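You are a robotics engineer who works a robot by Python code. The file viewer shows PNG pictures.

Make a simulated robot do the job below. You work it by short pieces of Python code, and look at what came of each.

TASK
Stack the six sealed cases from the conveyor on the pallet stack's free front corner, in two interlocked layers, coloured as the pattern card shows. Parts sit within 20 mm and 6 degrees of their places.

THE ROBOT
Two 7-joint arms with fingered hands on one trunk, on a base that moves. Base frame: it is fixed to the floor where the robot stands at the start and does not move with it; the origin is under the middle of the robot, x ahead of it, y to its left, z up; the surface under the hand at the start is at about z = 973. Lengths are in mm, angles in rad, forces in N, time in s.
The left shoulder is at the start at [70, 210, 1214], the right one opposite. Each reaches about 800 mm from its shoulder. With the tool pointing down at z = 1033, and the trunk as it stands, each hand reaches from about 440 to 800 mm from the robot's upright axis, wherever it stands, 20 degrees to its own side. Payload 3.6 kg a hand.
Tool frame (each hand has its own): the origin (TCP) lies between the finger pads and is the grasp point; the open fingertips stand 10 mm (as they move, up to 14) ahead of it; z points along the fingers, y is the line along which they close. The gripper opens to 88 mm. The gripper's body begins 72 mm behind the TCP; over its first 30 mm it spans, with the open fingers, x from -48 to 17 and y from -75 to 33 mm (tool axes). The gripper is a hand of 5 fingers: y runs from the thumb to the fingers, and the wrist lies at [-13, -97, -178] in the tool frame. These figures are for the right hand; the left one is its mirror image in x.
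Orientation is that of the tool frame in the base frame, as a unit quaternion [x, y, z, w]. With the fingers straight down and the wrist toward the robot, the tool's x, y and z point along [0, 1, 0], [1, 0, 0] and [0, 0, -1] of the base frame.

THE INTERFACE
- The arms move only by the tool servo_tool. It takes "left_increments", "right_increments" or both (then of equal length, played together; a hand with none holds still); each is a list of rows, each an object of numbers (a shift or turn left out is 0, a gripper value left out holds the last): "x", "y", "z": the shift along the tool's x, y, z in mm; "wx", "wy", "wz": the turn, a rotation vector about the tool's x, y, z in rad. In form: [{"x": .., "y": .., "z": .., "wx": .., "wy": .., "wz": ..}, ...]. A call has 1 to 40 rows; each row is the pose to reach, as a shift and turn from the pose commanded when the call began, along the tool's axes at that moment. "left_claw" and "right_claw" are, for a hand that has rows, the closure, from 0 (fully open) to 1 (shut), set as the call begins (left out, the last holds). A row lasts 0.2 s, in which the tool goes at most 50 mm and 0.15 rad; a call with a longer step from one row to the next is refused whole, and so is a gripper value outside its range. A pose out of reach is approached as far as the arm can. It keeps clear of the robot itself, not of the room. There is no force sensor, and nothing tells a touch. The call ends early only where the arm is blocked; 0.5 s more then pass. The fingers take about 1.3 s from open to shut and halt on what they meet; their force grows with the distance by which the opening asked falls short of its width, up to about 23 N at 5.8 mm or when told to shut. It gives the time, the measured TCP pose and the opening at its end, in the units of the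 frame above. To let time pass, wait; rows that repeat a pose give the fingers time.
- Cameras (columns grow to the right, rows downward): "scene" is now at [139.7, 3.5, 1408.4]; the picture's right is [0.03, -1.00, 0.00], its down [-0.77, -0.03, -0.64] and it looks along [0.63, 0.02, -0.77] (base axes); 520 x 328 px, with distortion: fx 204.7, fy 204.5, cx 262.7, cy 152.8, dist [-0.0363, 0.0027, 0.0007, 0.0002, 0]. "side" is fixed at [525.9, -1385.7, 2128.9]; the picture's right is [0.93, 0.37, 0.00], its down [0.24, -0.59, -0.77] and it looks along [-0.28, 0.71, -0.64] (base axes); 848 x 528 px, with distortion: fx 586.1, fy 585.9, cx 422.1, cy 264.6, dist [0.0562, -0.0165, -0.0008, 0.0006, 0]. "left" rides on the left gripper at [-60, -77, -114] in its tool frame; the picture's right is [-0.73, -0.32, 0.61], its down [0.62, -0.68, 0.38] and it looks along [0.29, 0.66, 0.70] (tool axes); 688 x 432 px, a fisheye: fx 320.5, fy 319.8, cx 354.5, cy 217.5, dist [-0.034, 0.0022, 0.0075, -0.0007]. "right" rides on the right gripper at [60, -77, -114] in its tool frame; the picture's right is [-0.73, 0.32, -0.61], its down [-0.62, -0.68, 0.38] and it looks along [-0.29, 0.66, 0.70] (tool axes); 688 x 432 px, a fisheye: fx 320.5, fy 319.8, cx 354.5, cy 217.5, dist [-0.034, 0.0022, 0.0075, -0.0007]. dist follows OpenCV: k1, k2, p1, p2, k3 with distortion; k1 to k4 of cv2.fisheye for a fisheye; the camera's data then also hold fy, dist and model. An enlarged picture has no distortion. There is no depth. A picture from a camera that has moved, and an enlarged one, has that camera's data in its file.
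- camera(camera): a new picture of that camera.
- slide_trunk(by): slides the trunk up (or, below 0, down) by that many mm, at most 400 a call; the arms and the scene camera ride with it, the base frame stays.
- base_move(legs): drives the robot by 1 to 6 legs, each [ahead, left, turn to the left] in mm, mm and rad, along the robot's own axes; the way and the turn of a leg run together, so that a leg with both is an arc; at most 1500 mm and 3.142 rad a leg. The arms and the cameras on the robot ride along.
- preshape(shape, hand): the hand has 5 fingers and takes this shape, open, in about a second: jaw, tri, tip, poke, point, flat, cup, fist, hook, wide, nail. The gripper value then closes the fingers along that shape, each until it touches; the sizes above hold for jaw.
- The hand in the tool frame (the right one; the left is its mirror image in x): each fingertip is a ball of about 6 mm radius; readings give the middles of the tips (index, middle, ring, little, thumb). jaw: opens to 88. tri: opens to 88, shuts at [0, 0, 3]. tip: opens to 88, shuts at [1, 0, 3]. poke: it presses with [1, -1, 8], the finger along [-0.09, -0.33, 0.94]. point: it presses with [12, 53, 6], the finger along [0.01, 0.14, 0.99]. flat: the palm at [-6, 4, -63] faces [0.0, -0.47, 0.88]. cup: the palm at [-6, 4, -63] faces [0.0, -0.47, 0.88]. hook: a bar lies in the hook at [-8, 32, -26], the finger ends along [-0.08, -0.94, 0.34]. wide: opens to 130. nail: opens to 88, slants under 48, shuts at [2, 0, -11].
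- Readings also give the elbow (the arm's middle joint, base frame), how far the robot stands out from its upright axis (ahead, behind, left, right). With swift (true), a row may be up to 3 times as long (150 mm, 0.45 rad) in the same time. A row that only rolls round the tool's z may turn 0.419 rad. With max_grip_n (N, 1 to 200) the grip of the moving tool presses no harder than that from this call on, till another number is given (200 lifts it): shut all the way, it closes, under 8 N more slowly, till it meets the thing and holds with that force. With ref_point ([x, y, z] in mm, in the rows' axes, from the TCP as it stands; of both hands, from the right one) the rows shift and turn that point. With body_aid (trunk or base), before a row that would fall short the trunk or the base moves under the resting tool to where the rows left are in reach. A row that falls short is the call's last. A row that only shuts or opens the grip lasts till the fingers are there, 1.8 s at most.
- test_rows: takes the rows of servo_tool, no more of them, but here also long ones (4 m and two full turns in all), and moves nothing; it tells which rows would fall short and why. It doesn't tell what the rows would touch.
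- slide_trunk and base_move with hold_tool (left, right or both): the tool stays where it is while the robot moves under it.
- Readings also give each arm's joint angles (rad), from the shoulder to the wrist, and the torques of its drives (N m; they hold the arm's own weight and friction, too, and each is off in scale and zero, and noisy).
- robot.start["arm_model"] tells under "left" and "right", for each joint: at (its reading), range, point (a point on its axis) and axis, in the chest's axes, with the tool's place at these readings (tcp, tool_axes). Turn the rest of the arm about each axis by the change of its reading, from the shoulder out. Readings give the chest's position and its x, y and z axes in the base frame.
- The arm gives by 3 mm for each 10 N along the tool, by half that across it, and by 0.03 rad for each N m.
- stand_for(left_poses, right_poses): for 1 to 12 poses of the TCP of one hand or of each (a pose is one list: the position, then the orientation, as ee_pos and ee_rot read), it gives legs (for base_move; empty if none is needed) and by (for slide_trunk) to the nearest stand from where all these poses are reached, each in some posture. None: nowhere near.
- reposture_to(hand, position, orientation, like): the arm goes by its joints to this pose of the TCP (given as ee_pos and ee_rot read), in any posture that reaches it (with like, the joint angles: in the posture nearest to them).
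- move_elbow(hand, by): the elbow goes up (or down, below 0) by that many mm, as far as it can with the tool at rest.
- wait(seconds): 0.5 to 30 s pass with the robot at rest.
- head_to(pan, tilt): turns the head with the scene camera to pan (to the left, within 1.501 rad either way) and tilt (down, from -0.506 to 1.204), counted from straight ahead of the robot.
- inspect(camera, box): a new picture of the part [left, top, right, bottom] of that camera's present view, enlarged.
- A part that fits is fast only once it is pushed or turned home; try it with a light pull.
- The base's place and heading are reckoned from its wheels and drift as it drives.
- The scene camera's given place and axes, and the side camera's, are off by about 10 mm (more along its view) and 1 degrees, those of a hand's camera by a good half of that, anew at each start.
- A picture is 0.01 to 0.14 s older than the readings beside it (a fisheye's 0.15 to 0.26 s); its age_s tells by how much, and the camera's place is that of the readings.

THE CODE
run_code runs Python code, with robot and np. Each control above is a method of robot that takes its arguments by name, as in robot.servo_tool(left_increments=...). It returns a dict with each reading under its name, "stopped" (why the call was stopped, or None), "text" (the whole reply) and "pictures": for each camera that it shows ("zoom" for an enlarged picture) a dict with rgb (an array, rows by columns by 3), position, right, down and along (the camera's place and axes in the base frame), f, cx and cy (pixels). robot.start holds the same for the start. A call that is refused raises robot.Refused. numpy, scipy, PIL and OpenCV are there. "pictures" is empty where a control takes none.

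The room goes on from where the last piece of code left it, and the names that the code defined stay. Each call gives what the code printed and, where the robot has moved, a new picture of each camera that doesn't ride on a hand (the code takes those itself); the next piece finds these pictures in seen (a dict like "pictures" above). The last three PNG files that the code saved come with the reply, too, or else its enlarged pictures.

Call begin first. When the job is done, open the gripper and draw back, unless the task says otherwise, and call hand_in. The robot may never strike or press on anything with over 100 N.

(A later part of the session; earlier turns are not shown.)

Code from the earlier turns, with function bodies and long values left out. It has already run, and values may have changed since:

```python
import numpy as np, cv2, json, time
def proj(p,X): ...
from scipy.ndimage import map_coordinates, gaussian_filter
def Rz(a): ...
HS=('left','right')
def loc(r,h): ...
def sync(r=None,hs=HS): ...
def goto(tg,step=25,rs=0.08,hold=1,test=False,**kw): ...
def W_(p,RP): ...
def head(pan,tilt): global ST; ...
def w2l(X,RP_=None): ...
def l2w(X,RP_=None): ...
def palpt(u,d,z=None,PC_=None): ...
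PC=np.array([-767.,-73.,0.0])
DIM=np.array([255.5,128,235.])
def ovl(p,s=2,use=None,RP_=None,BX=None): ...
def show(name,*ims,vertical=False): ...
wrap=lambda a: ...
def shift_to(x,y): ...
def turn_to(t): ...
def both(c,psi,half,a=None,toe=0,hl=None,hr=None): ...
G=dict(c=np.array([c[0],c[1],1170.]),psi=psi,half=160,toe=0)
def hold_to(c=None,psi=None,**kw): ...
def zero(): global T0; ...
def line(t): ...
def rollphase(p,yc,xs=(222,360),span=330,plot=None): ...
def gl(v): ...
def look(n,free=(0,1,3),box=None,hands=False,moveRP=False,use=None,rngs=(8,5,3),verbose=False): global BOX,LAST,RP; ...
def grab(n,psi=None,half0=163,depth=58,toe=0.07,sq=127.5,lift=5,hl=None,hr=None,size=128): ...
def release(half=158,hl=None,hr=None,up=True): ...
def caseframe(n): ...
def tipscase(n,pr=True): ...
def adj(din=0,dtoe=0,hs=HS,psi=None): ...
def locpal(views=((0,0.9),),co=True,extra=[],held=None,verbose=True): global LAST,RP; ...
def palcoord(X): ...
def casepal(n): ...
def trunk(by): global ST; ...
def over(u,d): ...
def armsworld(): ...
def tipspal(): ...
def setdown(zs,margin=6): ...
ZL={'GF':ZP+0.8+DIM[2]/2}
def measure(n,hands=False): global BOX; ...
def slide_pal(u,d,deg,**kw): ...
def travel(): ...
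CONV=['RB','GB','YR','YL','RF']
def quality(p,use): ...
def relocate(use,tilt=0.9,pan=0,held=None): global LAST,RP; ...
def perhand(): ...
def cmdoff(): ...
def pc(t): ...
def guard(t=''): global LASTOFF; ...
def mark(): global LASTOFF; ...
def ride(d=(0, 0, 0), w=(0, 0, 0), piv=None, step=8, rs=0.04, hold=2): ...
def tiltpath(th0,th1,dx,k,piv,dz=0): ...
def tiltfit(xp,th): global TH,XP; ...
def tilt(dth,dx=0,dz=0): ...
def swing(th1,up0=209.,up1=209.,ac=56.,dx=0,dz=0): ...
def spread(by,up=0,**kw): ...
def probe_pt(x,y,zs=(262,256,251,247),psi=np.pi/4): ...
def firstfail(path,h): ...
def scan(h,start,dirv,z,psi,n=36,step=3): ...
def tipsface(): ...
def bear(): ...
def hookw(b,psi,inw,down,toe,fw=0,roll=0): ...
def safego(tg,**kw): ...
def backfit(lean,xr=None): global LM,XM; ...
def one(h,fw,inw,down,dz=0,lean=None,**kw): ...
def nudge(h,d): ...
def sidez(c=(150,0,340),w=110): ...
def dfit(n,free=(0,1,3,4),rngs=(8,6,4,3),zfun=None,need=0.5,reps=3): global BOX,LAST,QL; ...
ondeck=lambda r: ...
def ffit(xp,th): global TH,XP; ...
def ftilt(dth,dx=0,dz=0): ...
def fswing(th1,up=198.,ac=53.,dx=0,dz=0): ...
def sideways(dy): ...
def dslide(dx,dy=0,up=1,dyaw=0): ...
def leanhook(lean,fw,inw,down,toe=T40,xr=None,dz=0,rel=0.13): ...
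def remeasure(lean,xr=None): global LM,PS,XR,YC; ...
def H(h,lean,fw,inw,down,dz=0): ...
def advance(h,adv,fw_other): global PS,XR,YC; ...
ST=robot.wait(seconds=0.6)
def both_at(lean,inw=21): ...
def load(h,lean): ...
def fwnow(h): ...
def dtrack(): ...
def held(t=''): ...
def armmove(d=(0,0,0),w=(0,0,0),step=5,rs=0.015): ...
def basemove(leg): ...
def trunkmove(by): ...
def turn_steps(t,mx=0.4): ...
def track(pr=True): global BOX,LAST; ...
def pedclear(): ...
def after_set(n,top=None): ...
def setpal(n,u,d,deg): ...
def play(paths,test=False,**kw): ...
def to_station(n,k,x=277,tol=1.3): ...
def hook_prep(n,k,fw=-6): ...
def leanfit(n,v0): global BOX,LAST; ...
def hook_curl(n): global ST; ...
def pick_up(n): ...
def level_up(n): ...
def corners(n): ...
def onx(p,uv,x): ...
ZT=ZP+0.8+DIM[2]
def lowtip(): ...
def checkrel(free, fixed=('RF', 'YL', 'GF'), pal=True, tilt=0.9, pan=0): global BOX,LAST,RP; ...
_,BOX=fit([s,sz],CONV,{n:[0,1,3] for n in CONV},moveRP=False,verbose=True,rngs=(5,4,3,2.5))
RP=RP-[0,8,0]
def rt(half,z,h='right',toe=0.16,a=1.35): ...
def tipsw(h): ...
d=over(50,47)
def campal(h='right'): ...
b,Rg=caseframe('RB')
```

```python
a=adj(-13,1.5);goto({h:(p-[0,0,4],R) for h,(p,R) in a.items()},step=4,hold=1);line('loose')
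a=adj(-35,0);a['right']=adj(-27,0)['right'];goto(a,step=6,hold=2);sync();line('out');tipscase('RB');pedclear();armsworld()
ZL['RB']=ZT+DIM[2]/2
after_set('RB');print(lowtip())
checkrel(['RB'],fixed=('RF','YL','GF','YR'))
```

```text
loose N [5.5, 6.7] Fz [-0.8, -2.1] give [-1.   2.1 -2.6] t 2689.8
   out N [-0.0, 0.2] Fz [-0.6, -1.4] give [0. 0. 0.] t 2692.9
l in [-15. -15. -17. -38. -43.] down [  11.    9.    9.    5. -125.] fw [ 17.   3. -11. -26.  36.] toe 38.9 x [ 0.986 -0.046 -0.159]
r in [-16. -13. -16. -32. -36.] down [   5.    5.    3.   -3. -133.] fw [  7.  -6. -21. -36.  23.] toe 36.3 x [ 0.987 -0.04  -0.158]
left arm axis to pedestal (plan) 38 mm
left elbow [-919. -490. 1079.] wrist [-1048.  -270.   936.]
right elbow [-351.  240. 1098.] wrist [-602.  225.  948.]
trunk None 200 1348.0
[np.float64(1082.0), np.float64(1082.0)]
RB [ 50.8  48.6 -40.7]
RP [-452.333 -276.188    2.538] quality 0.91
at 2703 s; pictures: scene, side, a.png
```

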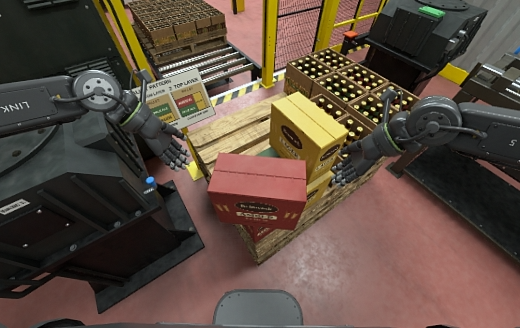

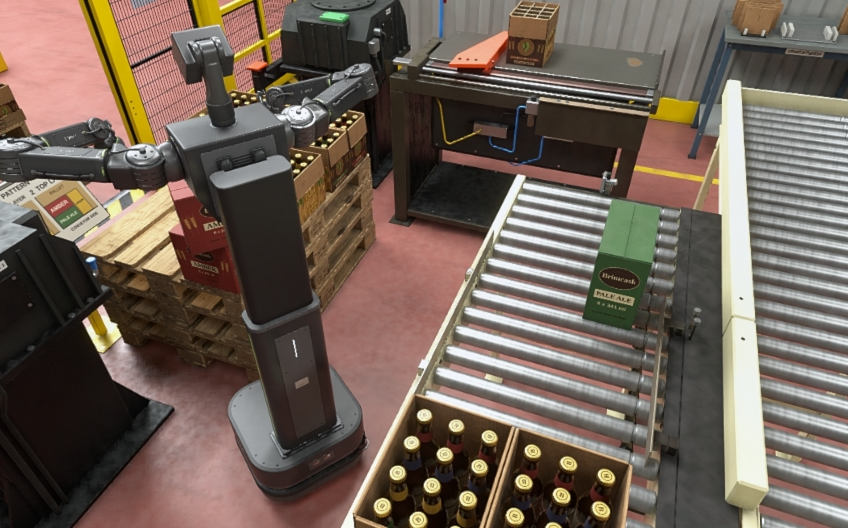

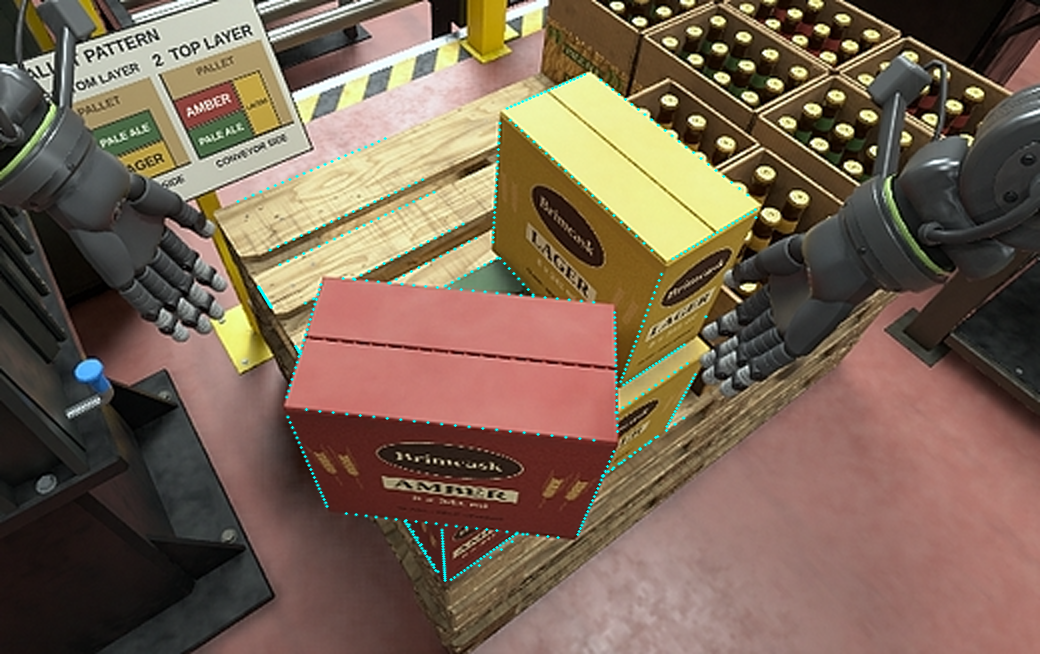

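```python
trunk(-40);sync();A_=1.35
ok=grab('RB',sq=125,lift=7,depth=52);print(ok);pedclear();armsworld();measure('RB')
if ok: ok=slide_pal(52,75,-25,step=7);pc('s1')
if ok: ok=slide_pal(52,115,-8,step=7);pc('s2');campal();armsworld()
show('a.png',ovl(LAST[1],2,use=['RB','YR','RF','YL','GF']))
```

```text
trunk None -40 1309.8
   grab N [30.7, 24.0] Fz [15.5, 11.3] give [ 0.9 10.6 -4.9] t 2713.4
True
left arm axis to pedestal (plan) 129 mm
left elbow [-936. -461. 1283.] wrist [-902. -212. 1133.]
right elbow [-443.  241. 1272.] wrist [-650.   89. 1131.]
   -> RB [ 50.6  47.9 -40.8] lean if free 0.2 deg
   moved N [24.4, 27.0] Fz [6.6, 12.8] give [-0.2 12.1 -3.8] t 2715.8
   -> RB [ 53.2  71.9 -25.6] lean if free 0.2 deg
    s1 l real [  2.6 -10.6   0.1] mine [  3.1 -11.3   0.3] | r real [-1.  17.   2.8] mine [-1.3 16.9  3.3] N [24.4, 27.0] t 2715.8
   moved N [15.5, 23.8] Fz [4.5, 9.9] give [-2.7 11.8 -3.3] t 2718.4
   -> RB [ 52.5 110.3  -7.8] lean if free 0.2 deg
    s2 l real [ 9.1 -5.3  1.4] mine [ 9.7 -6.   1.3] | r real [-5.7 18.   0.4] mine [-5.8 17.8  0.9] N [15.5, 23.8] t 2718.4
right camera [202. 133.] 1105
left elbow [-918. -489. 1249.] wrist [-850. -228. 1137.]
right elbow [-544.  200. 1254.] wrist [-808.  156. 1136.]
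at 2718 s; pictures: scene, side, a.png
```

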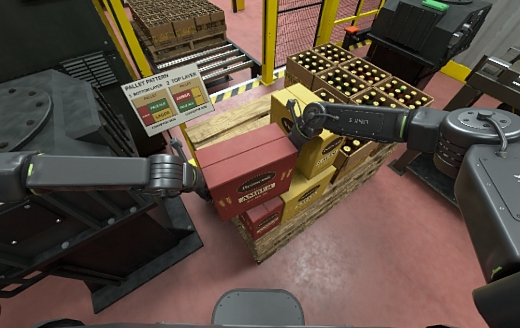

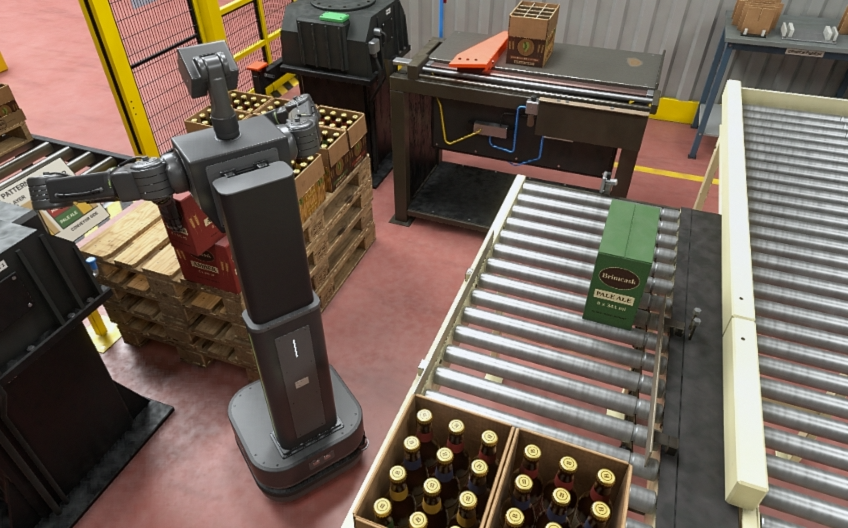

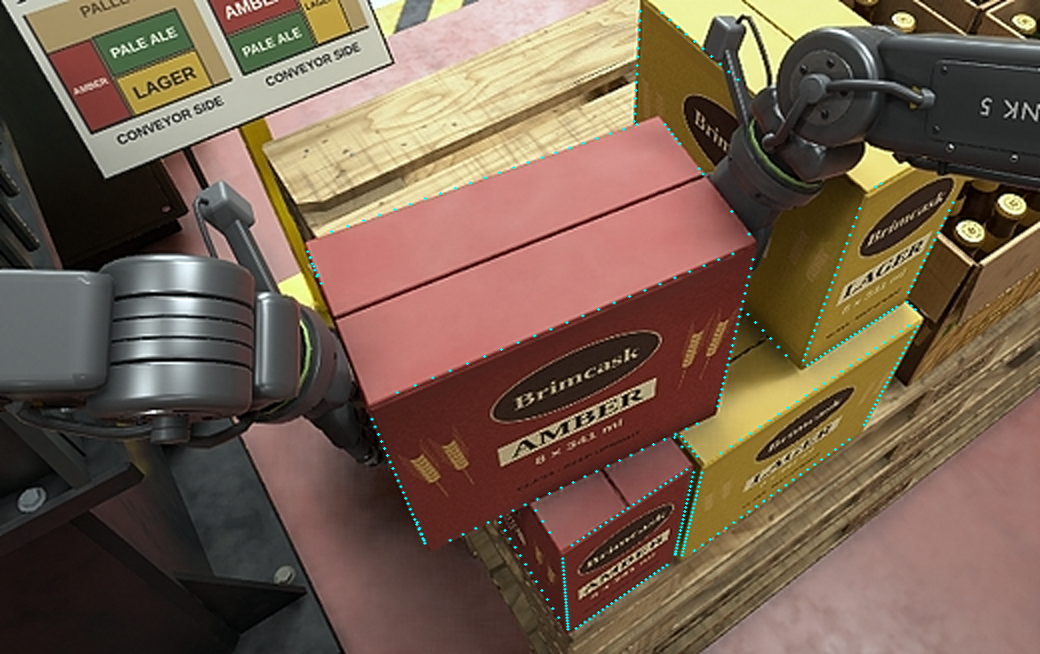

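```python
ok=slide_pal(52,165,-1,step=7);pc('s3')
if ok: ok=slide_pal(52,200,0,step=6);pc('s4')
checkrel(['RB'],fixed=('RF','YL','GF','YR'));armsworld()
```

```text
moved N [19.9, 21.1] Fz [0.9, 12.9] give [-5.  11.6 -3.6] t 2721.0
   -> RB [ 48.8 160.9  -0.5] lean if free 0.2 deg
    s3 l real [14.4 -4.2  1.4] mine [14.5 -5.2  1.3] | r real [-3.4 16.7  0.2] mine [-3.7 16.6  1.2] N [19.9, 21.1] t 2721.0
NOT IN REACH right hand would fall short: row 6, 7, 8, 9 (row 6: the arm is stretched; short by 5.0 mm and 0.0 rad; the last pose is in reach with the trunk moved by -50.0 mm; with body_aid the robot looks for a place from which the rows are in reach)
left fingertips at the last pose, as now bent (base frame): [[-969.0, -423.0, 918.0], [-954.0, -415.0, 905.0], [-937.0, -406.0, 909.0], [-915.0, -398.0, 925.0], 
   -> RB [ 48.8 161.   -0.5] lean if free 0.2 deg
    s4 l real [14.4 -4.2  1.4] mine [14.5 -5.2  1.3] | r real [-3.4 16.7  0.2] mine [-3.7 16.6  1.2] N [19.9, 21.1] t 2721.0
RB [ 49.3 161.4  -0.3]
RP [-451.616 -274.632    2.54 ] quality 0.88
left elbow [-916. -493. 1252.] wrist [-880. -226. 1138.]
right elbow [-608.  141. 1234.] wrist [-884.  159. 1137.]
at 2722 s; pictures: scene, side, a.png
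```

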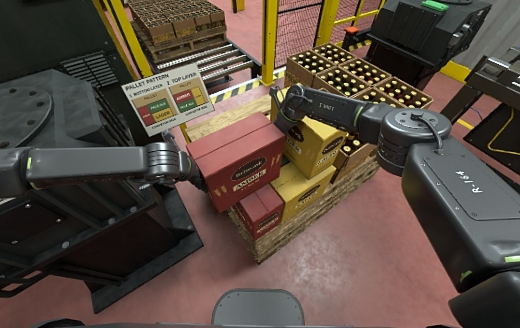

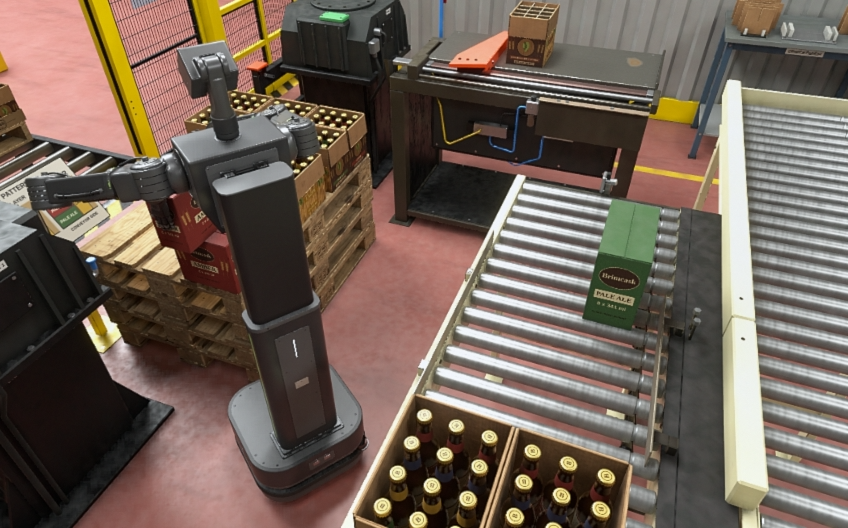

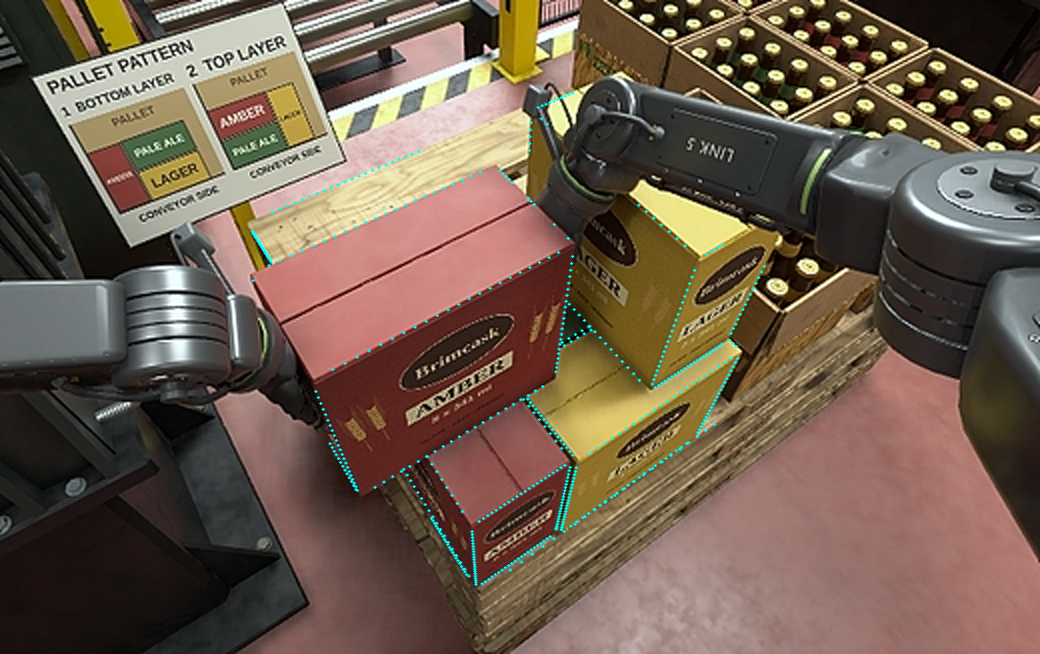

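```python
top=BOX['RB'][2]+DIM[2]/2
release(half=146,hr=139,up=False);sync()
trunk(min(85,ST['trunk travel left (down, up)'][1]-4));sync()
safego(both([G['c'][0],G['c'][1],top+135],G['psi'],146,toe=.07,hr=139),step=20,rs=0.08);sync();print(lowtip());assert min(lowtip())>top+25
safego(both([430,0,1215],0,190,a=1.4,toe=.05),step=25,rs=0.08);sync();print(lowtip());assert min(lowtip())>top+50
shift_to(-390,-260);shift_to(-400,20);turn_to(np.pi+0.011);sync()
relocate(['pal','YL','RF','YR','RB']);shift_to(-450,20);sync()
relocate(['pal','YL','RF','YR','RB'])
checkrel(['RB'],fixed=('RF','YL','GF','YR'))
```

```text
trunk None 85 1394.6
[np.float64(1084.0), np.float64(1085.0)]
[np.float64(1119.0), np.float64(1116.0)]
drive None odo step [-42.6 -47.2] -0.003 RP [-389.81  -259.849    2.537]
drive None odo step [ 164.2 -222.8] -0.002 RP [-398.189   16.79     2.535]
drive None odo step [4.6 1.5] 0.631 RP [-402.862   18.149   -3.117]
located [-402.631   18.415   -3.134] was [-402.862   18.149   -3.117] quality 0.89
drive None odo step [46.9 -3.2] -0.001 RP [-449.541   21.234   -3.135]
located [-449.848   21.496   -3.134] was [-449.541   21.234   -3.135] quality 0.90
RB [ 49.8 161.7  -0. ]
RP [-450.219   21.632   -3.133] quality 0.84
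at 2747 s; pictures: scene, side, a.png
```

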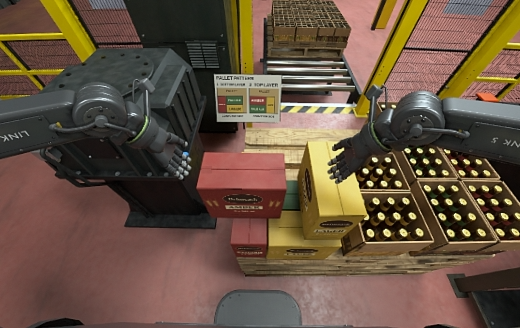

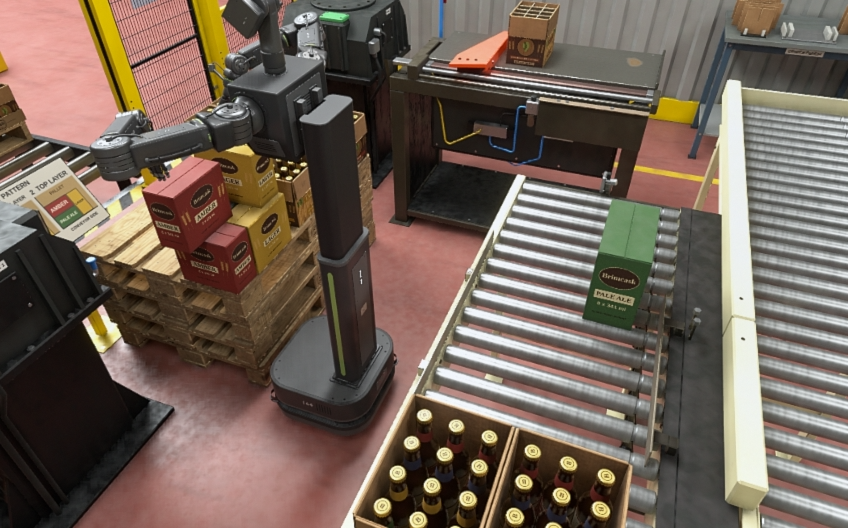

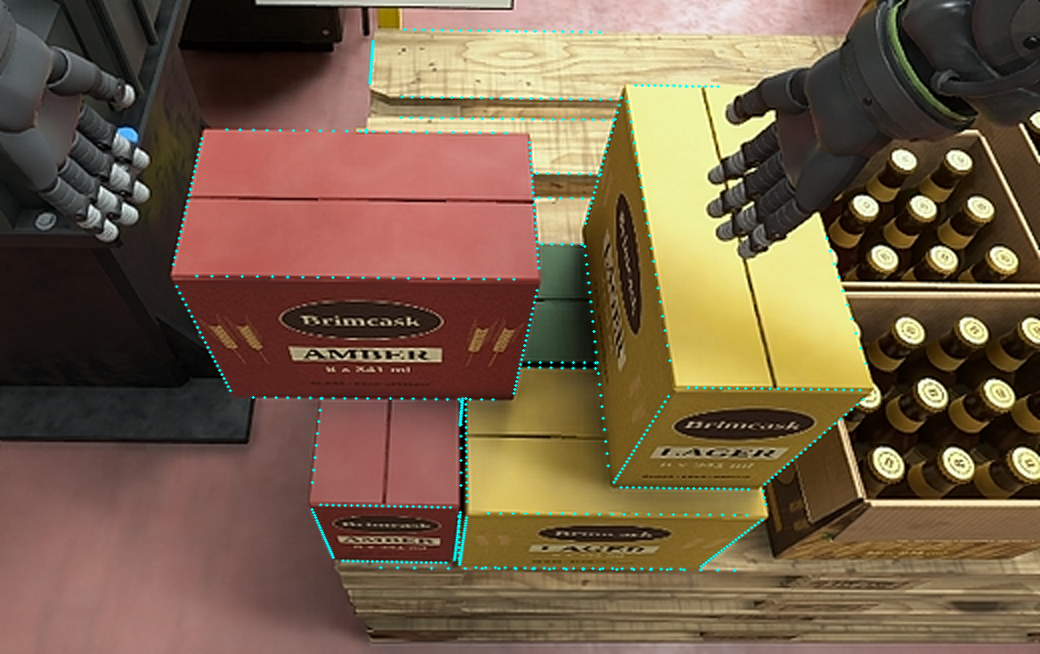

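```python
def grab2(n,hl=152,hr=143,depth=48,sq=125,lift=7):
    v=BOX[n];c,ps=gl(v);top=v[2]+DIM[2]/2
    G.update(c=np.array([c[0],c[1],top-depth]),psi=ps,toe=0.07,half=150,n=n,lift=0,ds=0)
    safego(both([c[0],c[1],top+130],ps,150,toe=.03,hl=hl,hr=hr),step=25,rs=0.08)
    safego(both([c[0],c[1],top+60],ps,150,toe=.03,hl=hl,hr=hr),step=12,rs=0.08);o=pc('in')
    assert max(np.linalg.norm(o[h][0]) for h in HS)<5
    safego(both(G['c'],ps,150,toe=.03,hl=hl,hr=hr),step=12,rs=0.08);o=pc('down')
    assert max(np.linalg.norm(o[h][0]) for h in HS)<5
    zero();G['half']=sq;hold_to(step=5,hold=2);G['lift']=lift;hold_to(G['c']+[0,0,lift],hold=1);line('grab');return not ST['stopped']
A_=1.45
trunk(-40);sync()
ok=grab2('RB');measure('RB')
if ok: ok=slide_pal(56,200,0,step=6);pc('s1')
checkrel(['RB'],fixed=('RF','YL','GF','YR'))
```

```text
trunk None -40 1346.6
    in l real [0.3 1.1 0.2] mine [ 0.   0.5 -0.4] | r real [-1.8  0.2  0.3] mine [-1.9  0.7 -0.5] N [-1.7, 2.2] t 2753.2
    down l real [-0.7  0.6 -0.2] mine [-1.  -0.  -0.8] | r real [-0.7 -0.4 -1. ] mine [-0.8  0.2 -1.8] N [-2.4, -2.2] t 2755.5
   grab N [26.7, 24.2] Fz [14.4, 11.5] give [ 2.  11.1 -4.3] t 2760.1
   -> RB [ 50.  161.5   0.1] lean if free 0.2 deg
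   moved N [27.4, 24.2] Fz [10.0, 6.4] give [-1.7 11.4 -3.5] t 2762.5
   -> RB [ 55.  194.8   0.3] lean if free 0.3 deg
    s1 l real [  5.  -13.6   1.7] mine [  4.9 -14.1   1. ] | r real [ 2.2 12.8  1.9] mine [ 2.3 13.2  1.5] N [27.4, 24.2] t 2762.5
RB [ 54.5 195.1   0.4]
RP [-450.141   21.439   -3.133] quality 0.76
at 2763 s; pictures: scene, side, a.png
```

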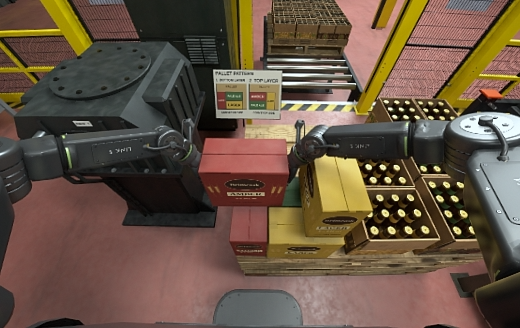

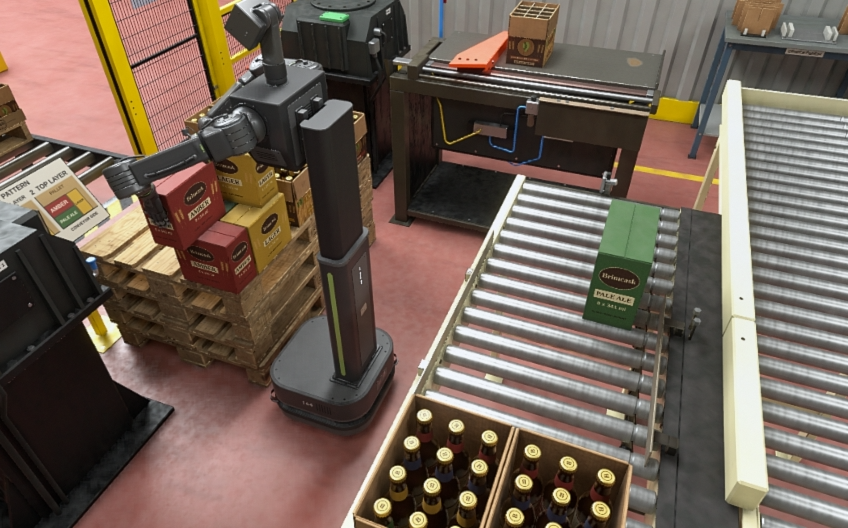

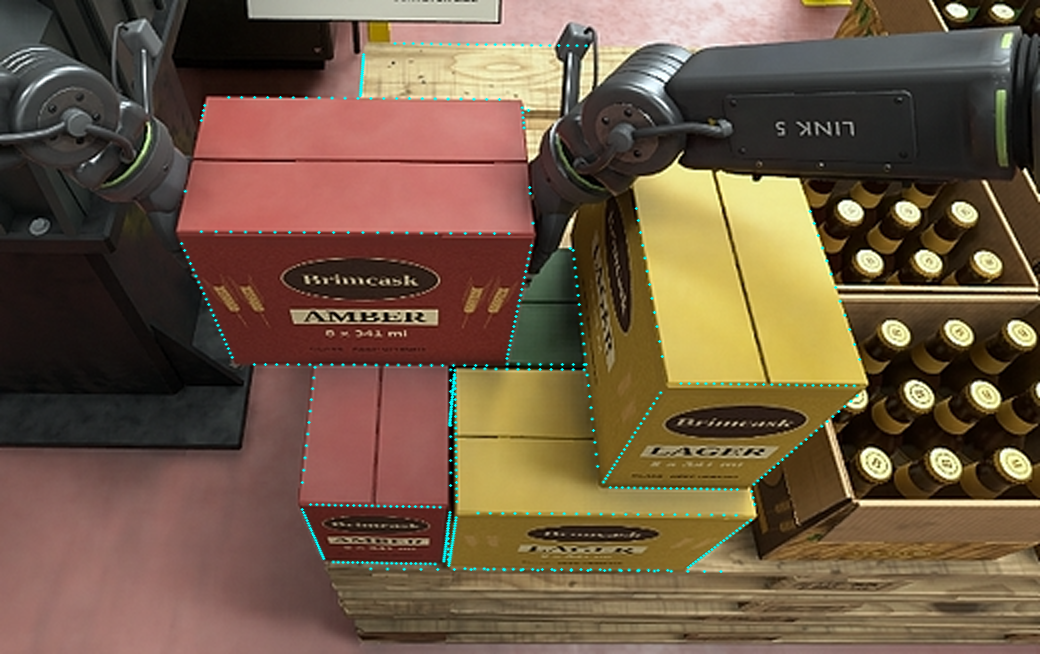

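```python
ok=slide_pal(55,200.5,0,step=4);checkrel(['RB'],fixed=('RF','YL','GF','YR'))
hold_to(G['c']-[0,0,G['lift']],hold=1);G['lift']=0
def loosen(n,hl=146,hr=139):
    top=BOX[n][2]+DIM[2]/2;c,ps=gl(BOX[n]);c[2]=G['c'][2]
    safego(both(c,ps,140,toe=.03,hl=hl,hr=hr),step=5);pc('loose')
    safego({'right':both([c[0],c[1],top+140],ps,140,toe=.03,hr=hr)['right']},step=15,rs=0.08)
    safego({'right':both([400,-30,top+200],0,230,toe=.03)['right']},step=25,rs=0.08);sync()
loosen('RB')
measure('RB')
def lpush(n,u,d,depth=52,deg=0,give=0,toe=0.07,step=4):
    # left palm to where the case's left end is to be
    c=w2l(palpt(u,d));c[2]=BOX[n][2]+DIM[2]/2-depth;ps=wrap(PC[2]+np.pi+np.radians(deg)-RP[2])
    safego({'left':both(c,ps,127.4+give,toe=toe)['left']},step=step);return pc('push')
lpush('RB',70,200.5,give=6);setpal('RB',66,200.5,0);measure('RB')
```

```text
moved N [25.8, 22.4] Fz [9.8, 2.4] give [-2.  12.  -3.7] t 2764.9
   -> RB [ 54.4 197.8  -0.4] lean if free 0.2 deg
RB [ 54.3 198.1  -0.3]
RP [-450.068   21.679   -3.133] quality 0.76
    loose l real [-0.5  0.6  0.3] mine [-0.4  0.3 -0.5] | r real [ 0.   0.6 -1.4] mine [-0.4  0.9 -1.9] N [-1.2, 1.0] t 2768.9
   -> RB [ 54.7 197.8  -0.3] lean if free 0.3 deg
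    push l real [  0.3 -17.4  -1.9] mine [  0.9 -17.8  -2.9] | r real [ 0.  -4.8 -0.1] mine [-0.3 -4.5 -0.5] N [25.8, 5.7] t 2777.4
   -> RB [ 55.2 197.7  -0.4] lean if free -0.3 deg
at 2777 s; pictures: scene, side, a.png
```

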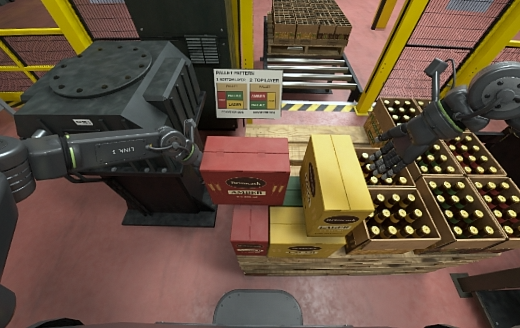

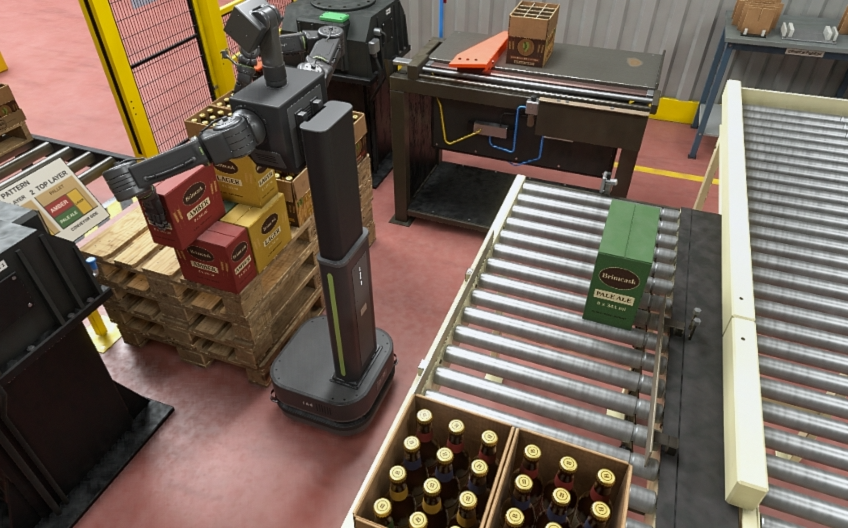

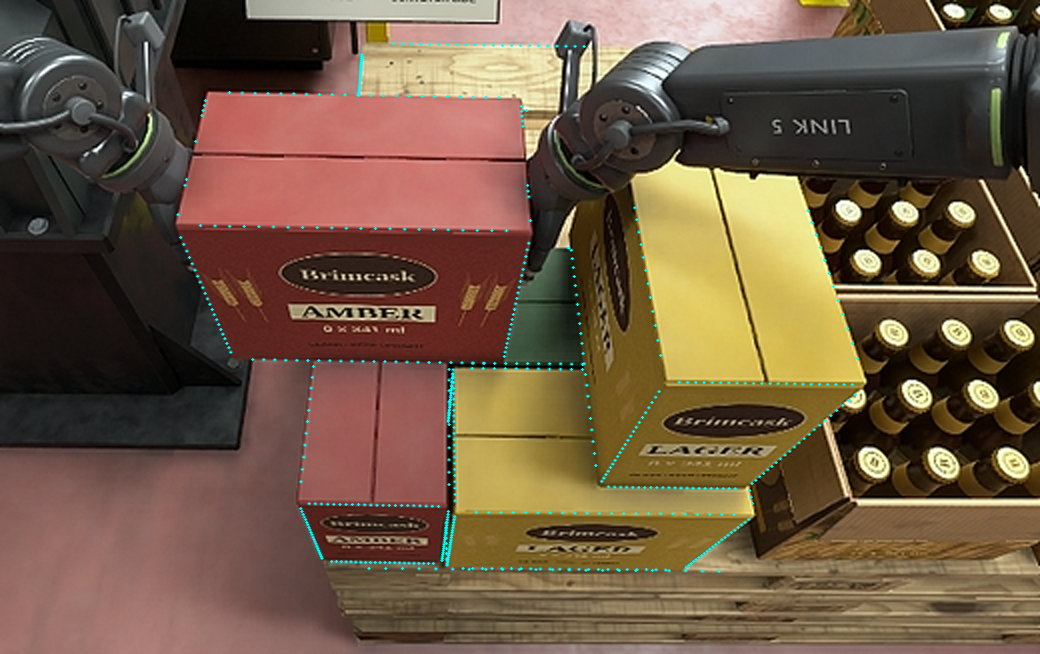

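```python
lpush('RB',55,200,give=22,toe=0.07,step=5)
lpush('RB',55,200,give=26,toe=0.14,depth=100,step=10);zero();campal('left')
lpush('RB',55,200,give=4,toe=0.14,depth=100,step=4);measure('RB')
lpush('RB',66,200,give=4,toe=0.14,depth=100,step=3);measure('RB')
show('a.png',ovl(LAST[1],2,use=['RB','RF']))
```

```text
push l real [-0.1 -0.2  0.8] mine [ 0.5 -0.4  0.1] | r real [ 0.2 -0.8  1.2] mine [-0.1 -0.7  0.9] N [-0.6, 7.7] t 2779.8
    push l real [-0.4 -1.3 -1.7] mine [ 0.1 -1.7 -2. ] | r real [ 0.2 -0.8  1.2] mine [-0.2 -0.6  0.9] N [-2.6, 7.8] t 2782.4
left camera [-120.  244.] 1047
    push l real [ 0.4 -8.1 -0.7] mine [ 0.8 -8.4 -1.5] | r real [ 0.3 -2.3  2.8] mine [-0.1 -2.1  2.4] N [10.9, -0.9] t 2786.0
   -> RB [ 57.4 198.   -0.7] lean if free -0.3 deg
    push l real [ -0.4 -17.1   1.7] mine [  0.  -16.2   0.6] | r real [ 0.5 -4.7 -0.6] mine [ 0.2 -4.5 -0.9] N [18.5, -2.1] t 2787.8
   -> RB [ 71.  198.5  -0.7] lean if free -0.3 deg
at 2788 s; pictures: scene, side, a.png
```

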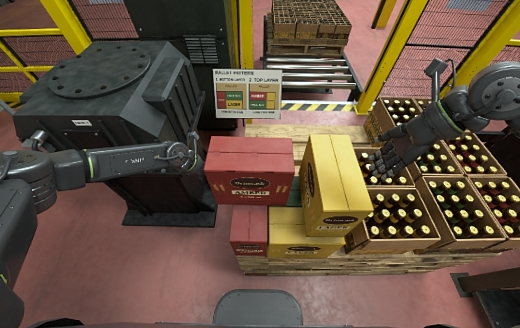

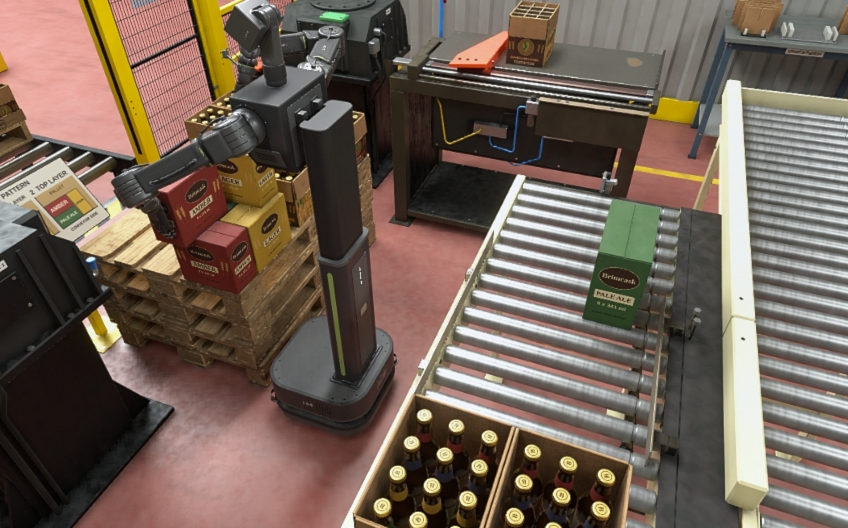

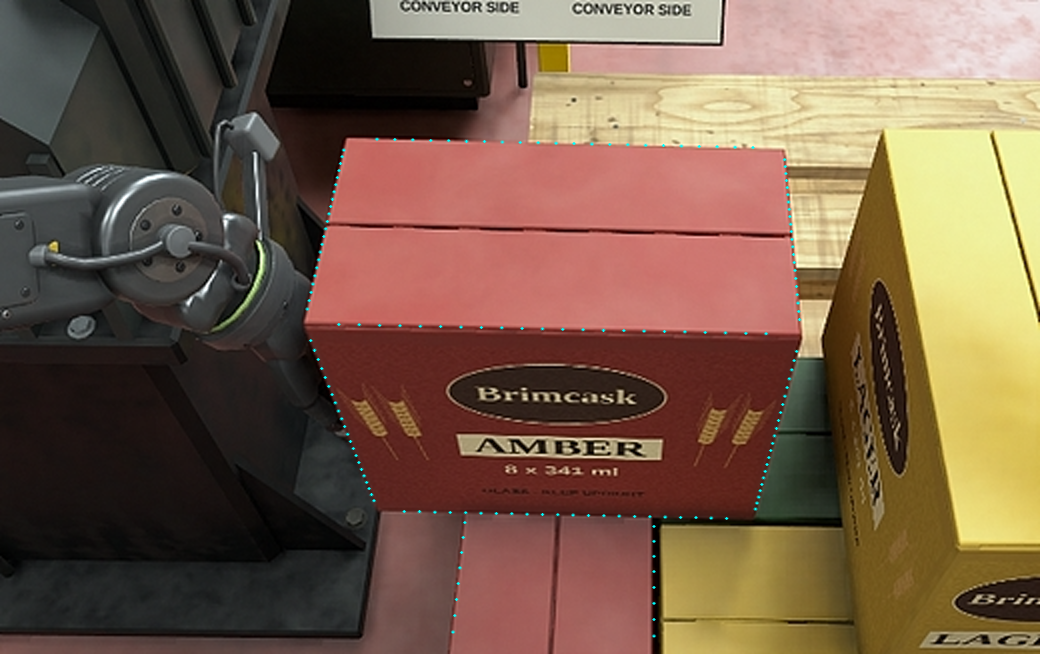

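```python
for uc in (88,108):
    u0=casepal('RB')
    lpush('RB',uc,200.5,give=4,toe=0.14,depth=100,step=3,deg=0.7);setpal('RB',uc+4,u0[1],u0[3]);measure('RB')
    assert abs(casepal('RB')[3])<2.5
for i in range(4):
    u0=casepal('RB')
    if u0[0]>126.8: break
    uc+=min(9,128-u0[0]);lpush('RB',uc,200.5,give=4,toe=0.14,depth=100,step=3,deg=0.7);setpal('RB',u0[0]+min(6,128-u0[0]),u0[1],u0[3]);measure('RB')
checkrel(['RB'],fixed=('RF','YL','GF','YR'))
```

```text
push l real [ -1.6 -16.2  -0.1] mine [ -0.6 -16.5  -0.8] | r real [ 0.4 -4.5 -0.4] mine [ 0.1 -4.3 -0.7] N [21.4, 0.2] t 2790.7
   -> RB [ 85.7 198.3  -0.8] lean if free -0.4 deg
    push l real [ -0.5 -14.8   1.1] mine [ -0.1 -15.2   0.6] | r real [-0.5 -3.9 -0.6] mine [-0.9 -3.7 -0.9] N [20.9, -0.1] t 2793.1
   -> RB [107.7 198.4  -0.5] lean if free -0.4 deg
    push l real [ -1.8 -16.7   0.1] mine [ -1.3 -16.9  -0.5] | r real [-0.4 -4.2 -0.9] mine [-0.8 -4.  -1.3] N [23.2, -0.4] t 2794.8
   -> RB [113.2 198.9  -0.8] lean if free -0.4 deg
    push l real [ -2.9 -12.6   0.7] mine [ -2.1 -13.1  -0.5] | r real [ 1.  -3.3  1.1] mine [ 0.6 -3.1  0.7] N [19.1, -0.3] t 2796.4
   -> RB [127.  199.1  -0.6] lean if free -0.4 deg
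RB [126.  199.2  -0.8]
RP [-450.161   20.603   -3.133] quality 0.78
at 2797 s; pictures: scene, side, a.png
```

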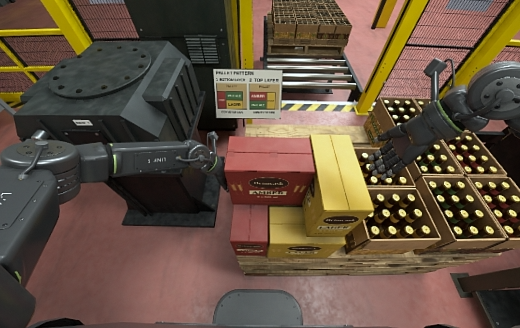

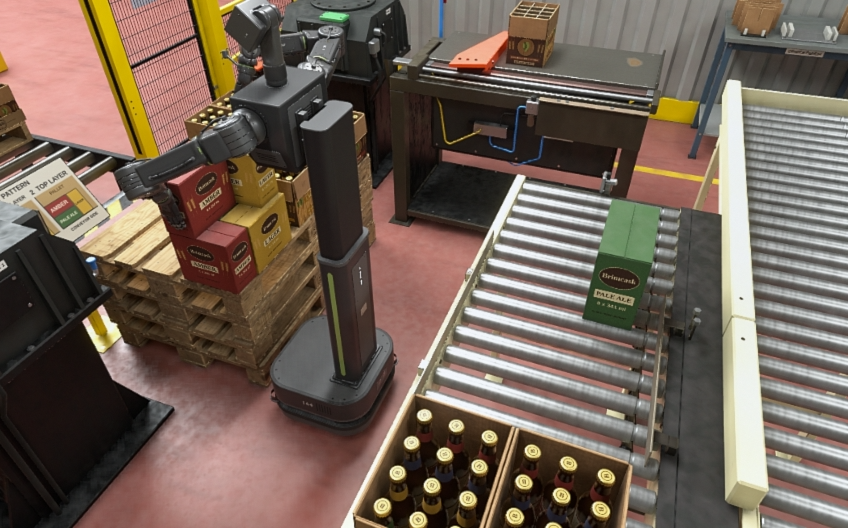

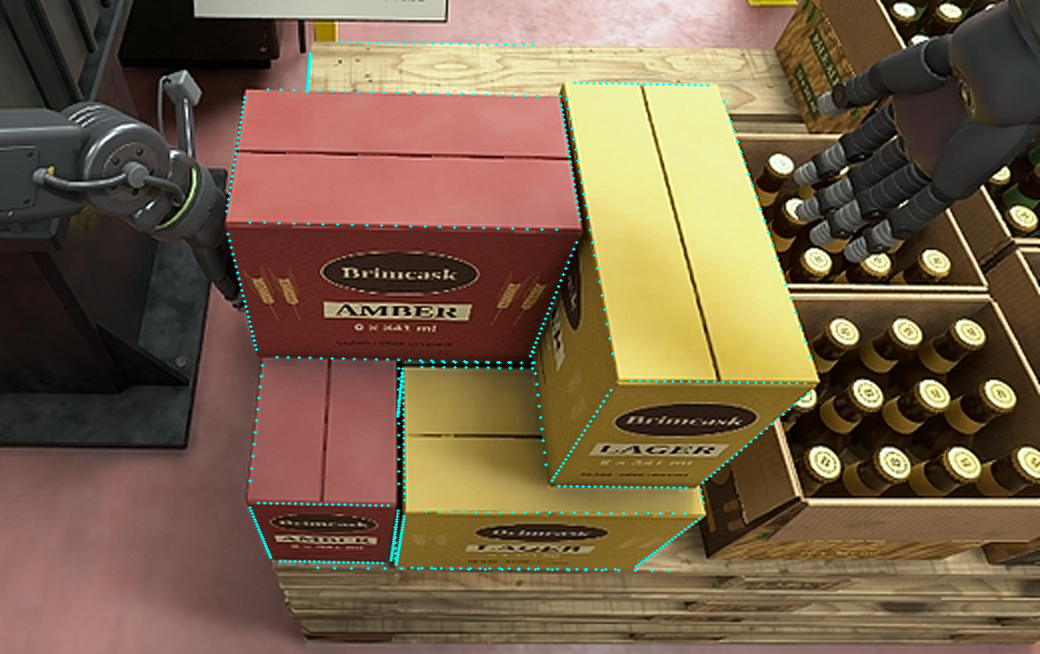

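```python
uc+=4;lpush('RB',uc,200.5,give=4,toe=0.14,depth=100,step=2,deg=0.7);measure('RB')
lpush('RB',uc,200.5,give=35,toe=0.14,depth=100,step=6);lpush('RB',uc,200.5,give=40,toe=0.1,depth=-150,step=22);sync()
A_=1.5;travel();print(lowtip())
checkrel(['RB','YR']);TOP={n:BOX[n].copy() for n in ('RB','YR')};print(corners('RB')[:4],corners('YR')[:4])
```

```text
push l real [ -1.2 -15.9  -0.6] mine [ -0.6 -16.5  -1.6] | r real [ 0.5 -3.6  0.6] mine [ 0.1 -3.4  0.2] N [24.0, -0.5] t 2799.1
   -> RB [126.2 199.   -0.7] lean if free -0.4 deg
    push l real [0.5 1.5 0.1] mine [ 1.   0.5 -0.6] | r real [-0.2  0.2  0.8] mine [-0.6  0.4  0.5] N [2.9, 0.7] t 2801.2
    push l real [ 0.5 -0.1  0.2] mine [ 1.1  0.  -0.9] | r real [-0.4 -0.   0.9] mine [-0.8  0.2  0.5] N [5.8, -0.7] t 2804.6
trunk None 46.0 1402.9
[np.float64(1252.0), np.float64(1253.0)]
RB [126.6 199.9  -0.3]
YR [323.6 150.6 -89.7]
RP [-450.438   22.406   -3.131] quality 0.81
[[ -1. 137. 810.]
 [254. 135. 810.]
 [254. 263. 810.]
 [ -0. 265. 810.]] [[388.  23. 810.]
 [387. 278. 810.]
 [259. 278. 810.]
 [260.  23. 810.]]
at 2810 s; pictures: scene, side, a.png
```

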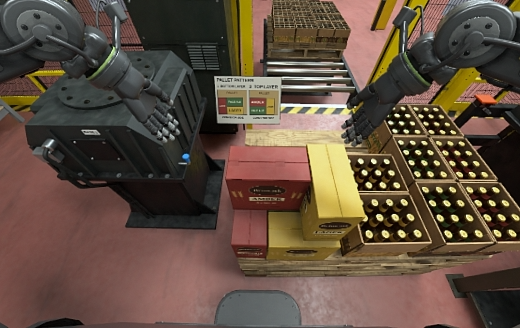

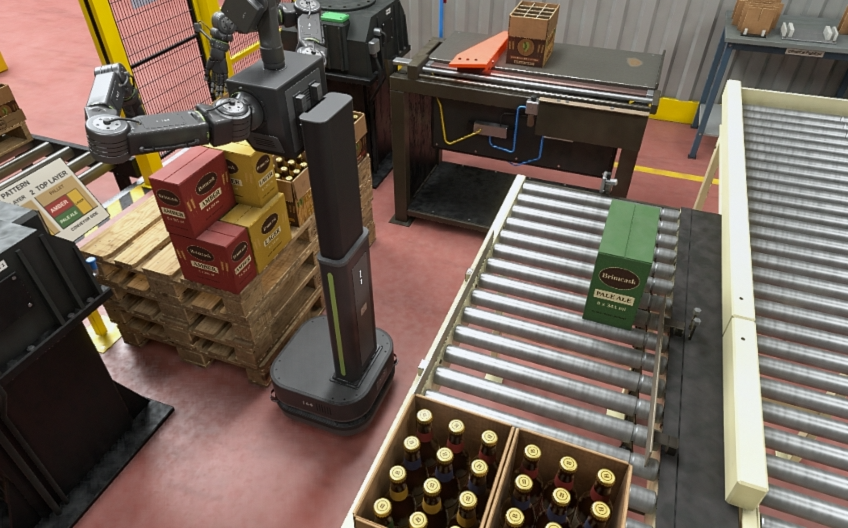

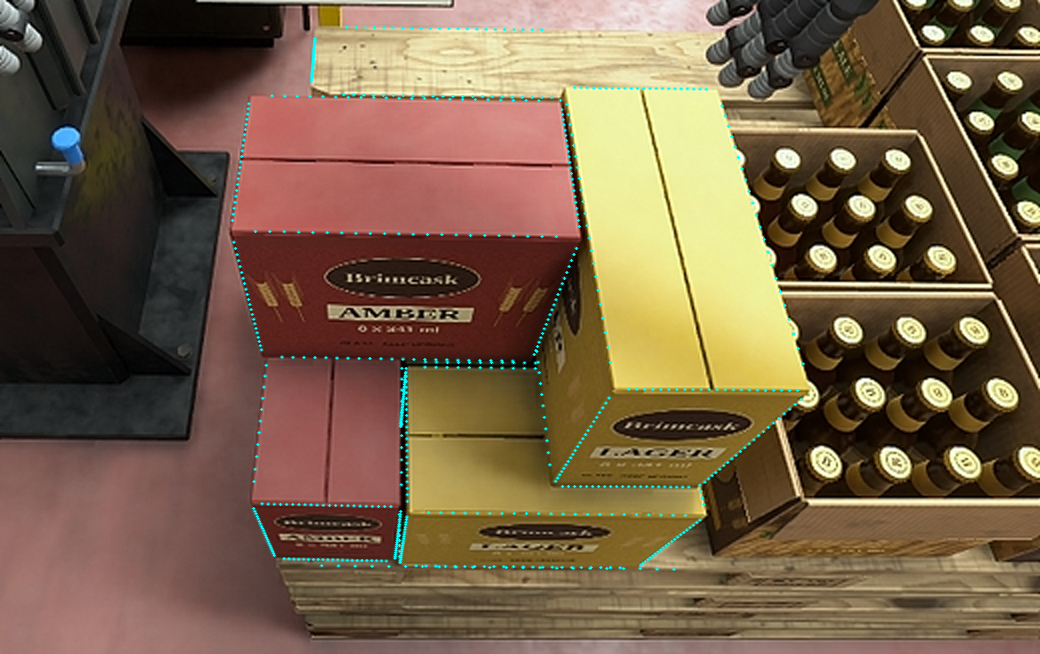

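```python
shift_to(-310,10);turn_to(0);sync();relocate(CONV)
shift_to(-150,0);sync();relocate(CONV)
safego(both([400,0,1348],0,260,a=1.4,toe=0.05),step=25,rs=0.08);sync()
print(look('GB'),rollphase(LAST[0],0))
show('b.png',ovl(LAST[0],2,use=CONV))
```

```text
drive None odo step [-144.6   15.8] -0.009 RP [-305.678    8.151   -3.14 ]
drive None odo step [-0.4 -0.1] 3.203 RP [-305.276    8.286    0.063]
located [-310.056   10.719   -0.015] was [-305.276    8.286    0.063] quality 0.97
drive None odo step [160.4  -8.8] -0.005 RP [-149.81    -0.548   -0.02 ]
located [-149.111    6.716   -0.03 ] was [-149.81    -0.548   -0.02 ] quality 0.90
[ 561.414  -31.893 1097.779    1.557    0.       0.   ] [(284, 1.0, 27), (125, -0.3, 19), (46, 1.4, 29), (-33, 1.8, 29), (-112, 2.4, 28), (-191, 2.3, 24)]
at 2828 s; pictures: scene, side, b.png
```

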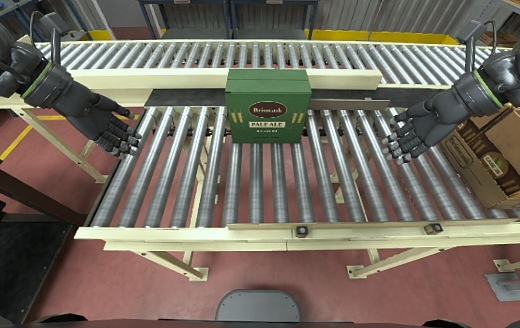

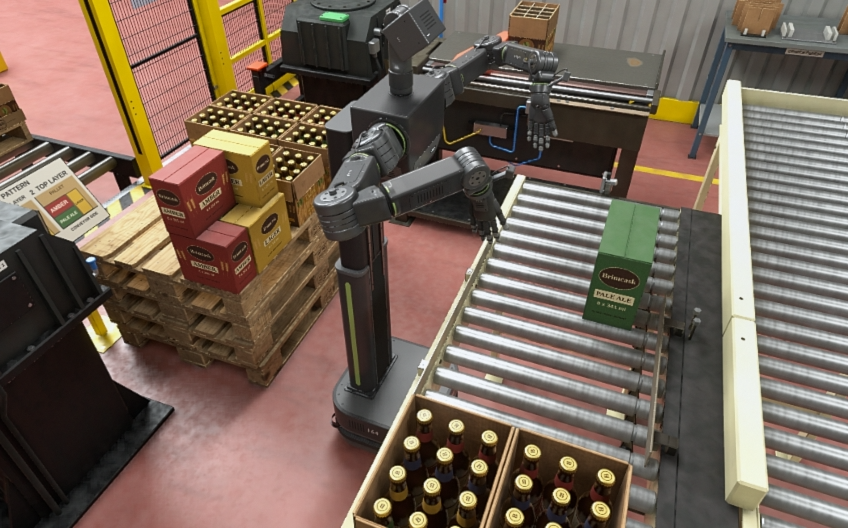

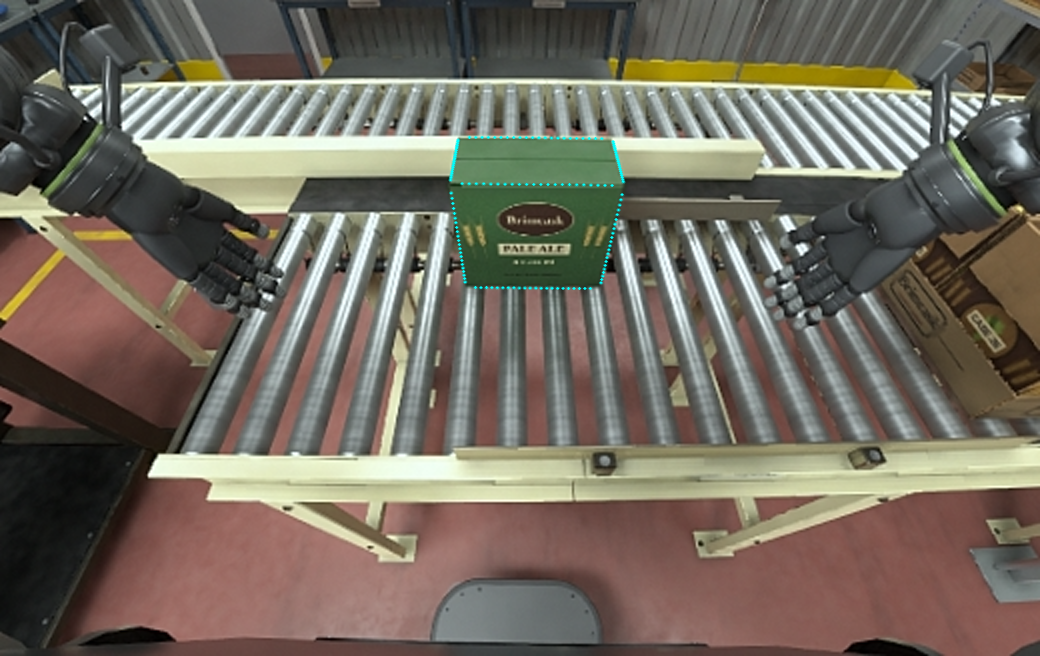

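```python
def rollfix(s,yc,apply=True):
    global RP
    a=rollphase(s,yc,xs=(215,300),span=260);b=rollphase(s,yc,xs=(385,470),span=260)
    da={g:p for g,p,w in a if w>22};db={g:p for g,p,w in b if w>22};ks=[k for k in da if k in db]
    print(a,b);pa=np.mean([da[k] for k in ks]);pb=np.mean([db[k] for k in ks]);print('near %.1f far %.1f slope %.4f'%(pa,pb,(pb-pa)/170));return pa,pb
rollfix(LAST[0],0)
S=W_(LAST[0],RP);g=cv2.cvtColor(LAST[0]['rgb'],cv2.COLOR_RGB2GRAY).astype(float)
# front frame's edge toward the robot, and the far conveyor's side, as lines in the world
for nm,z,x0,x1 in (('frame',975,120,215),('far side',1000,700,900)):
    ys=np.arange(-300,460,60.);xs=np.arange(x0,x1,0.5);row=[]
    for y in ys:
        uv=proj(S,np.c_[xs,np.full(len(xs),y),np.full(len(xs),z)]);pr=gaussian_filter(map_coordinates(g,[uv[:,1],uv[:,0]],order=1,mode='nearest'),2);row.append(xs[np.argmax(np.abs(np.gradient(pr)))])
    print(nm,np.round(row))
```

```text
[(125, 0.1, 23), (46, 1.5, 30), (-33, 1.8, 30), (-112, 2.5, 28), (-191, 2.4, 26)] [(125, 0.5, 19), (46, 1.3, 24), (-33, 1.1, 26), (-112, 1.8, 23), (-191, 1.6, 21)]
near 1.9 far 1.4 slope -0.0031
frame [122. 197. 122. 154. 122. 121. 122. 184. 185. 122. 185. 185. 124.]
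far side [823. 746. 799. 798. 725. 718. 798. 798. 829. 701. 830. 702. 702.]
at 2828 s; pictures: none, as the robot has not moved
```

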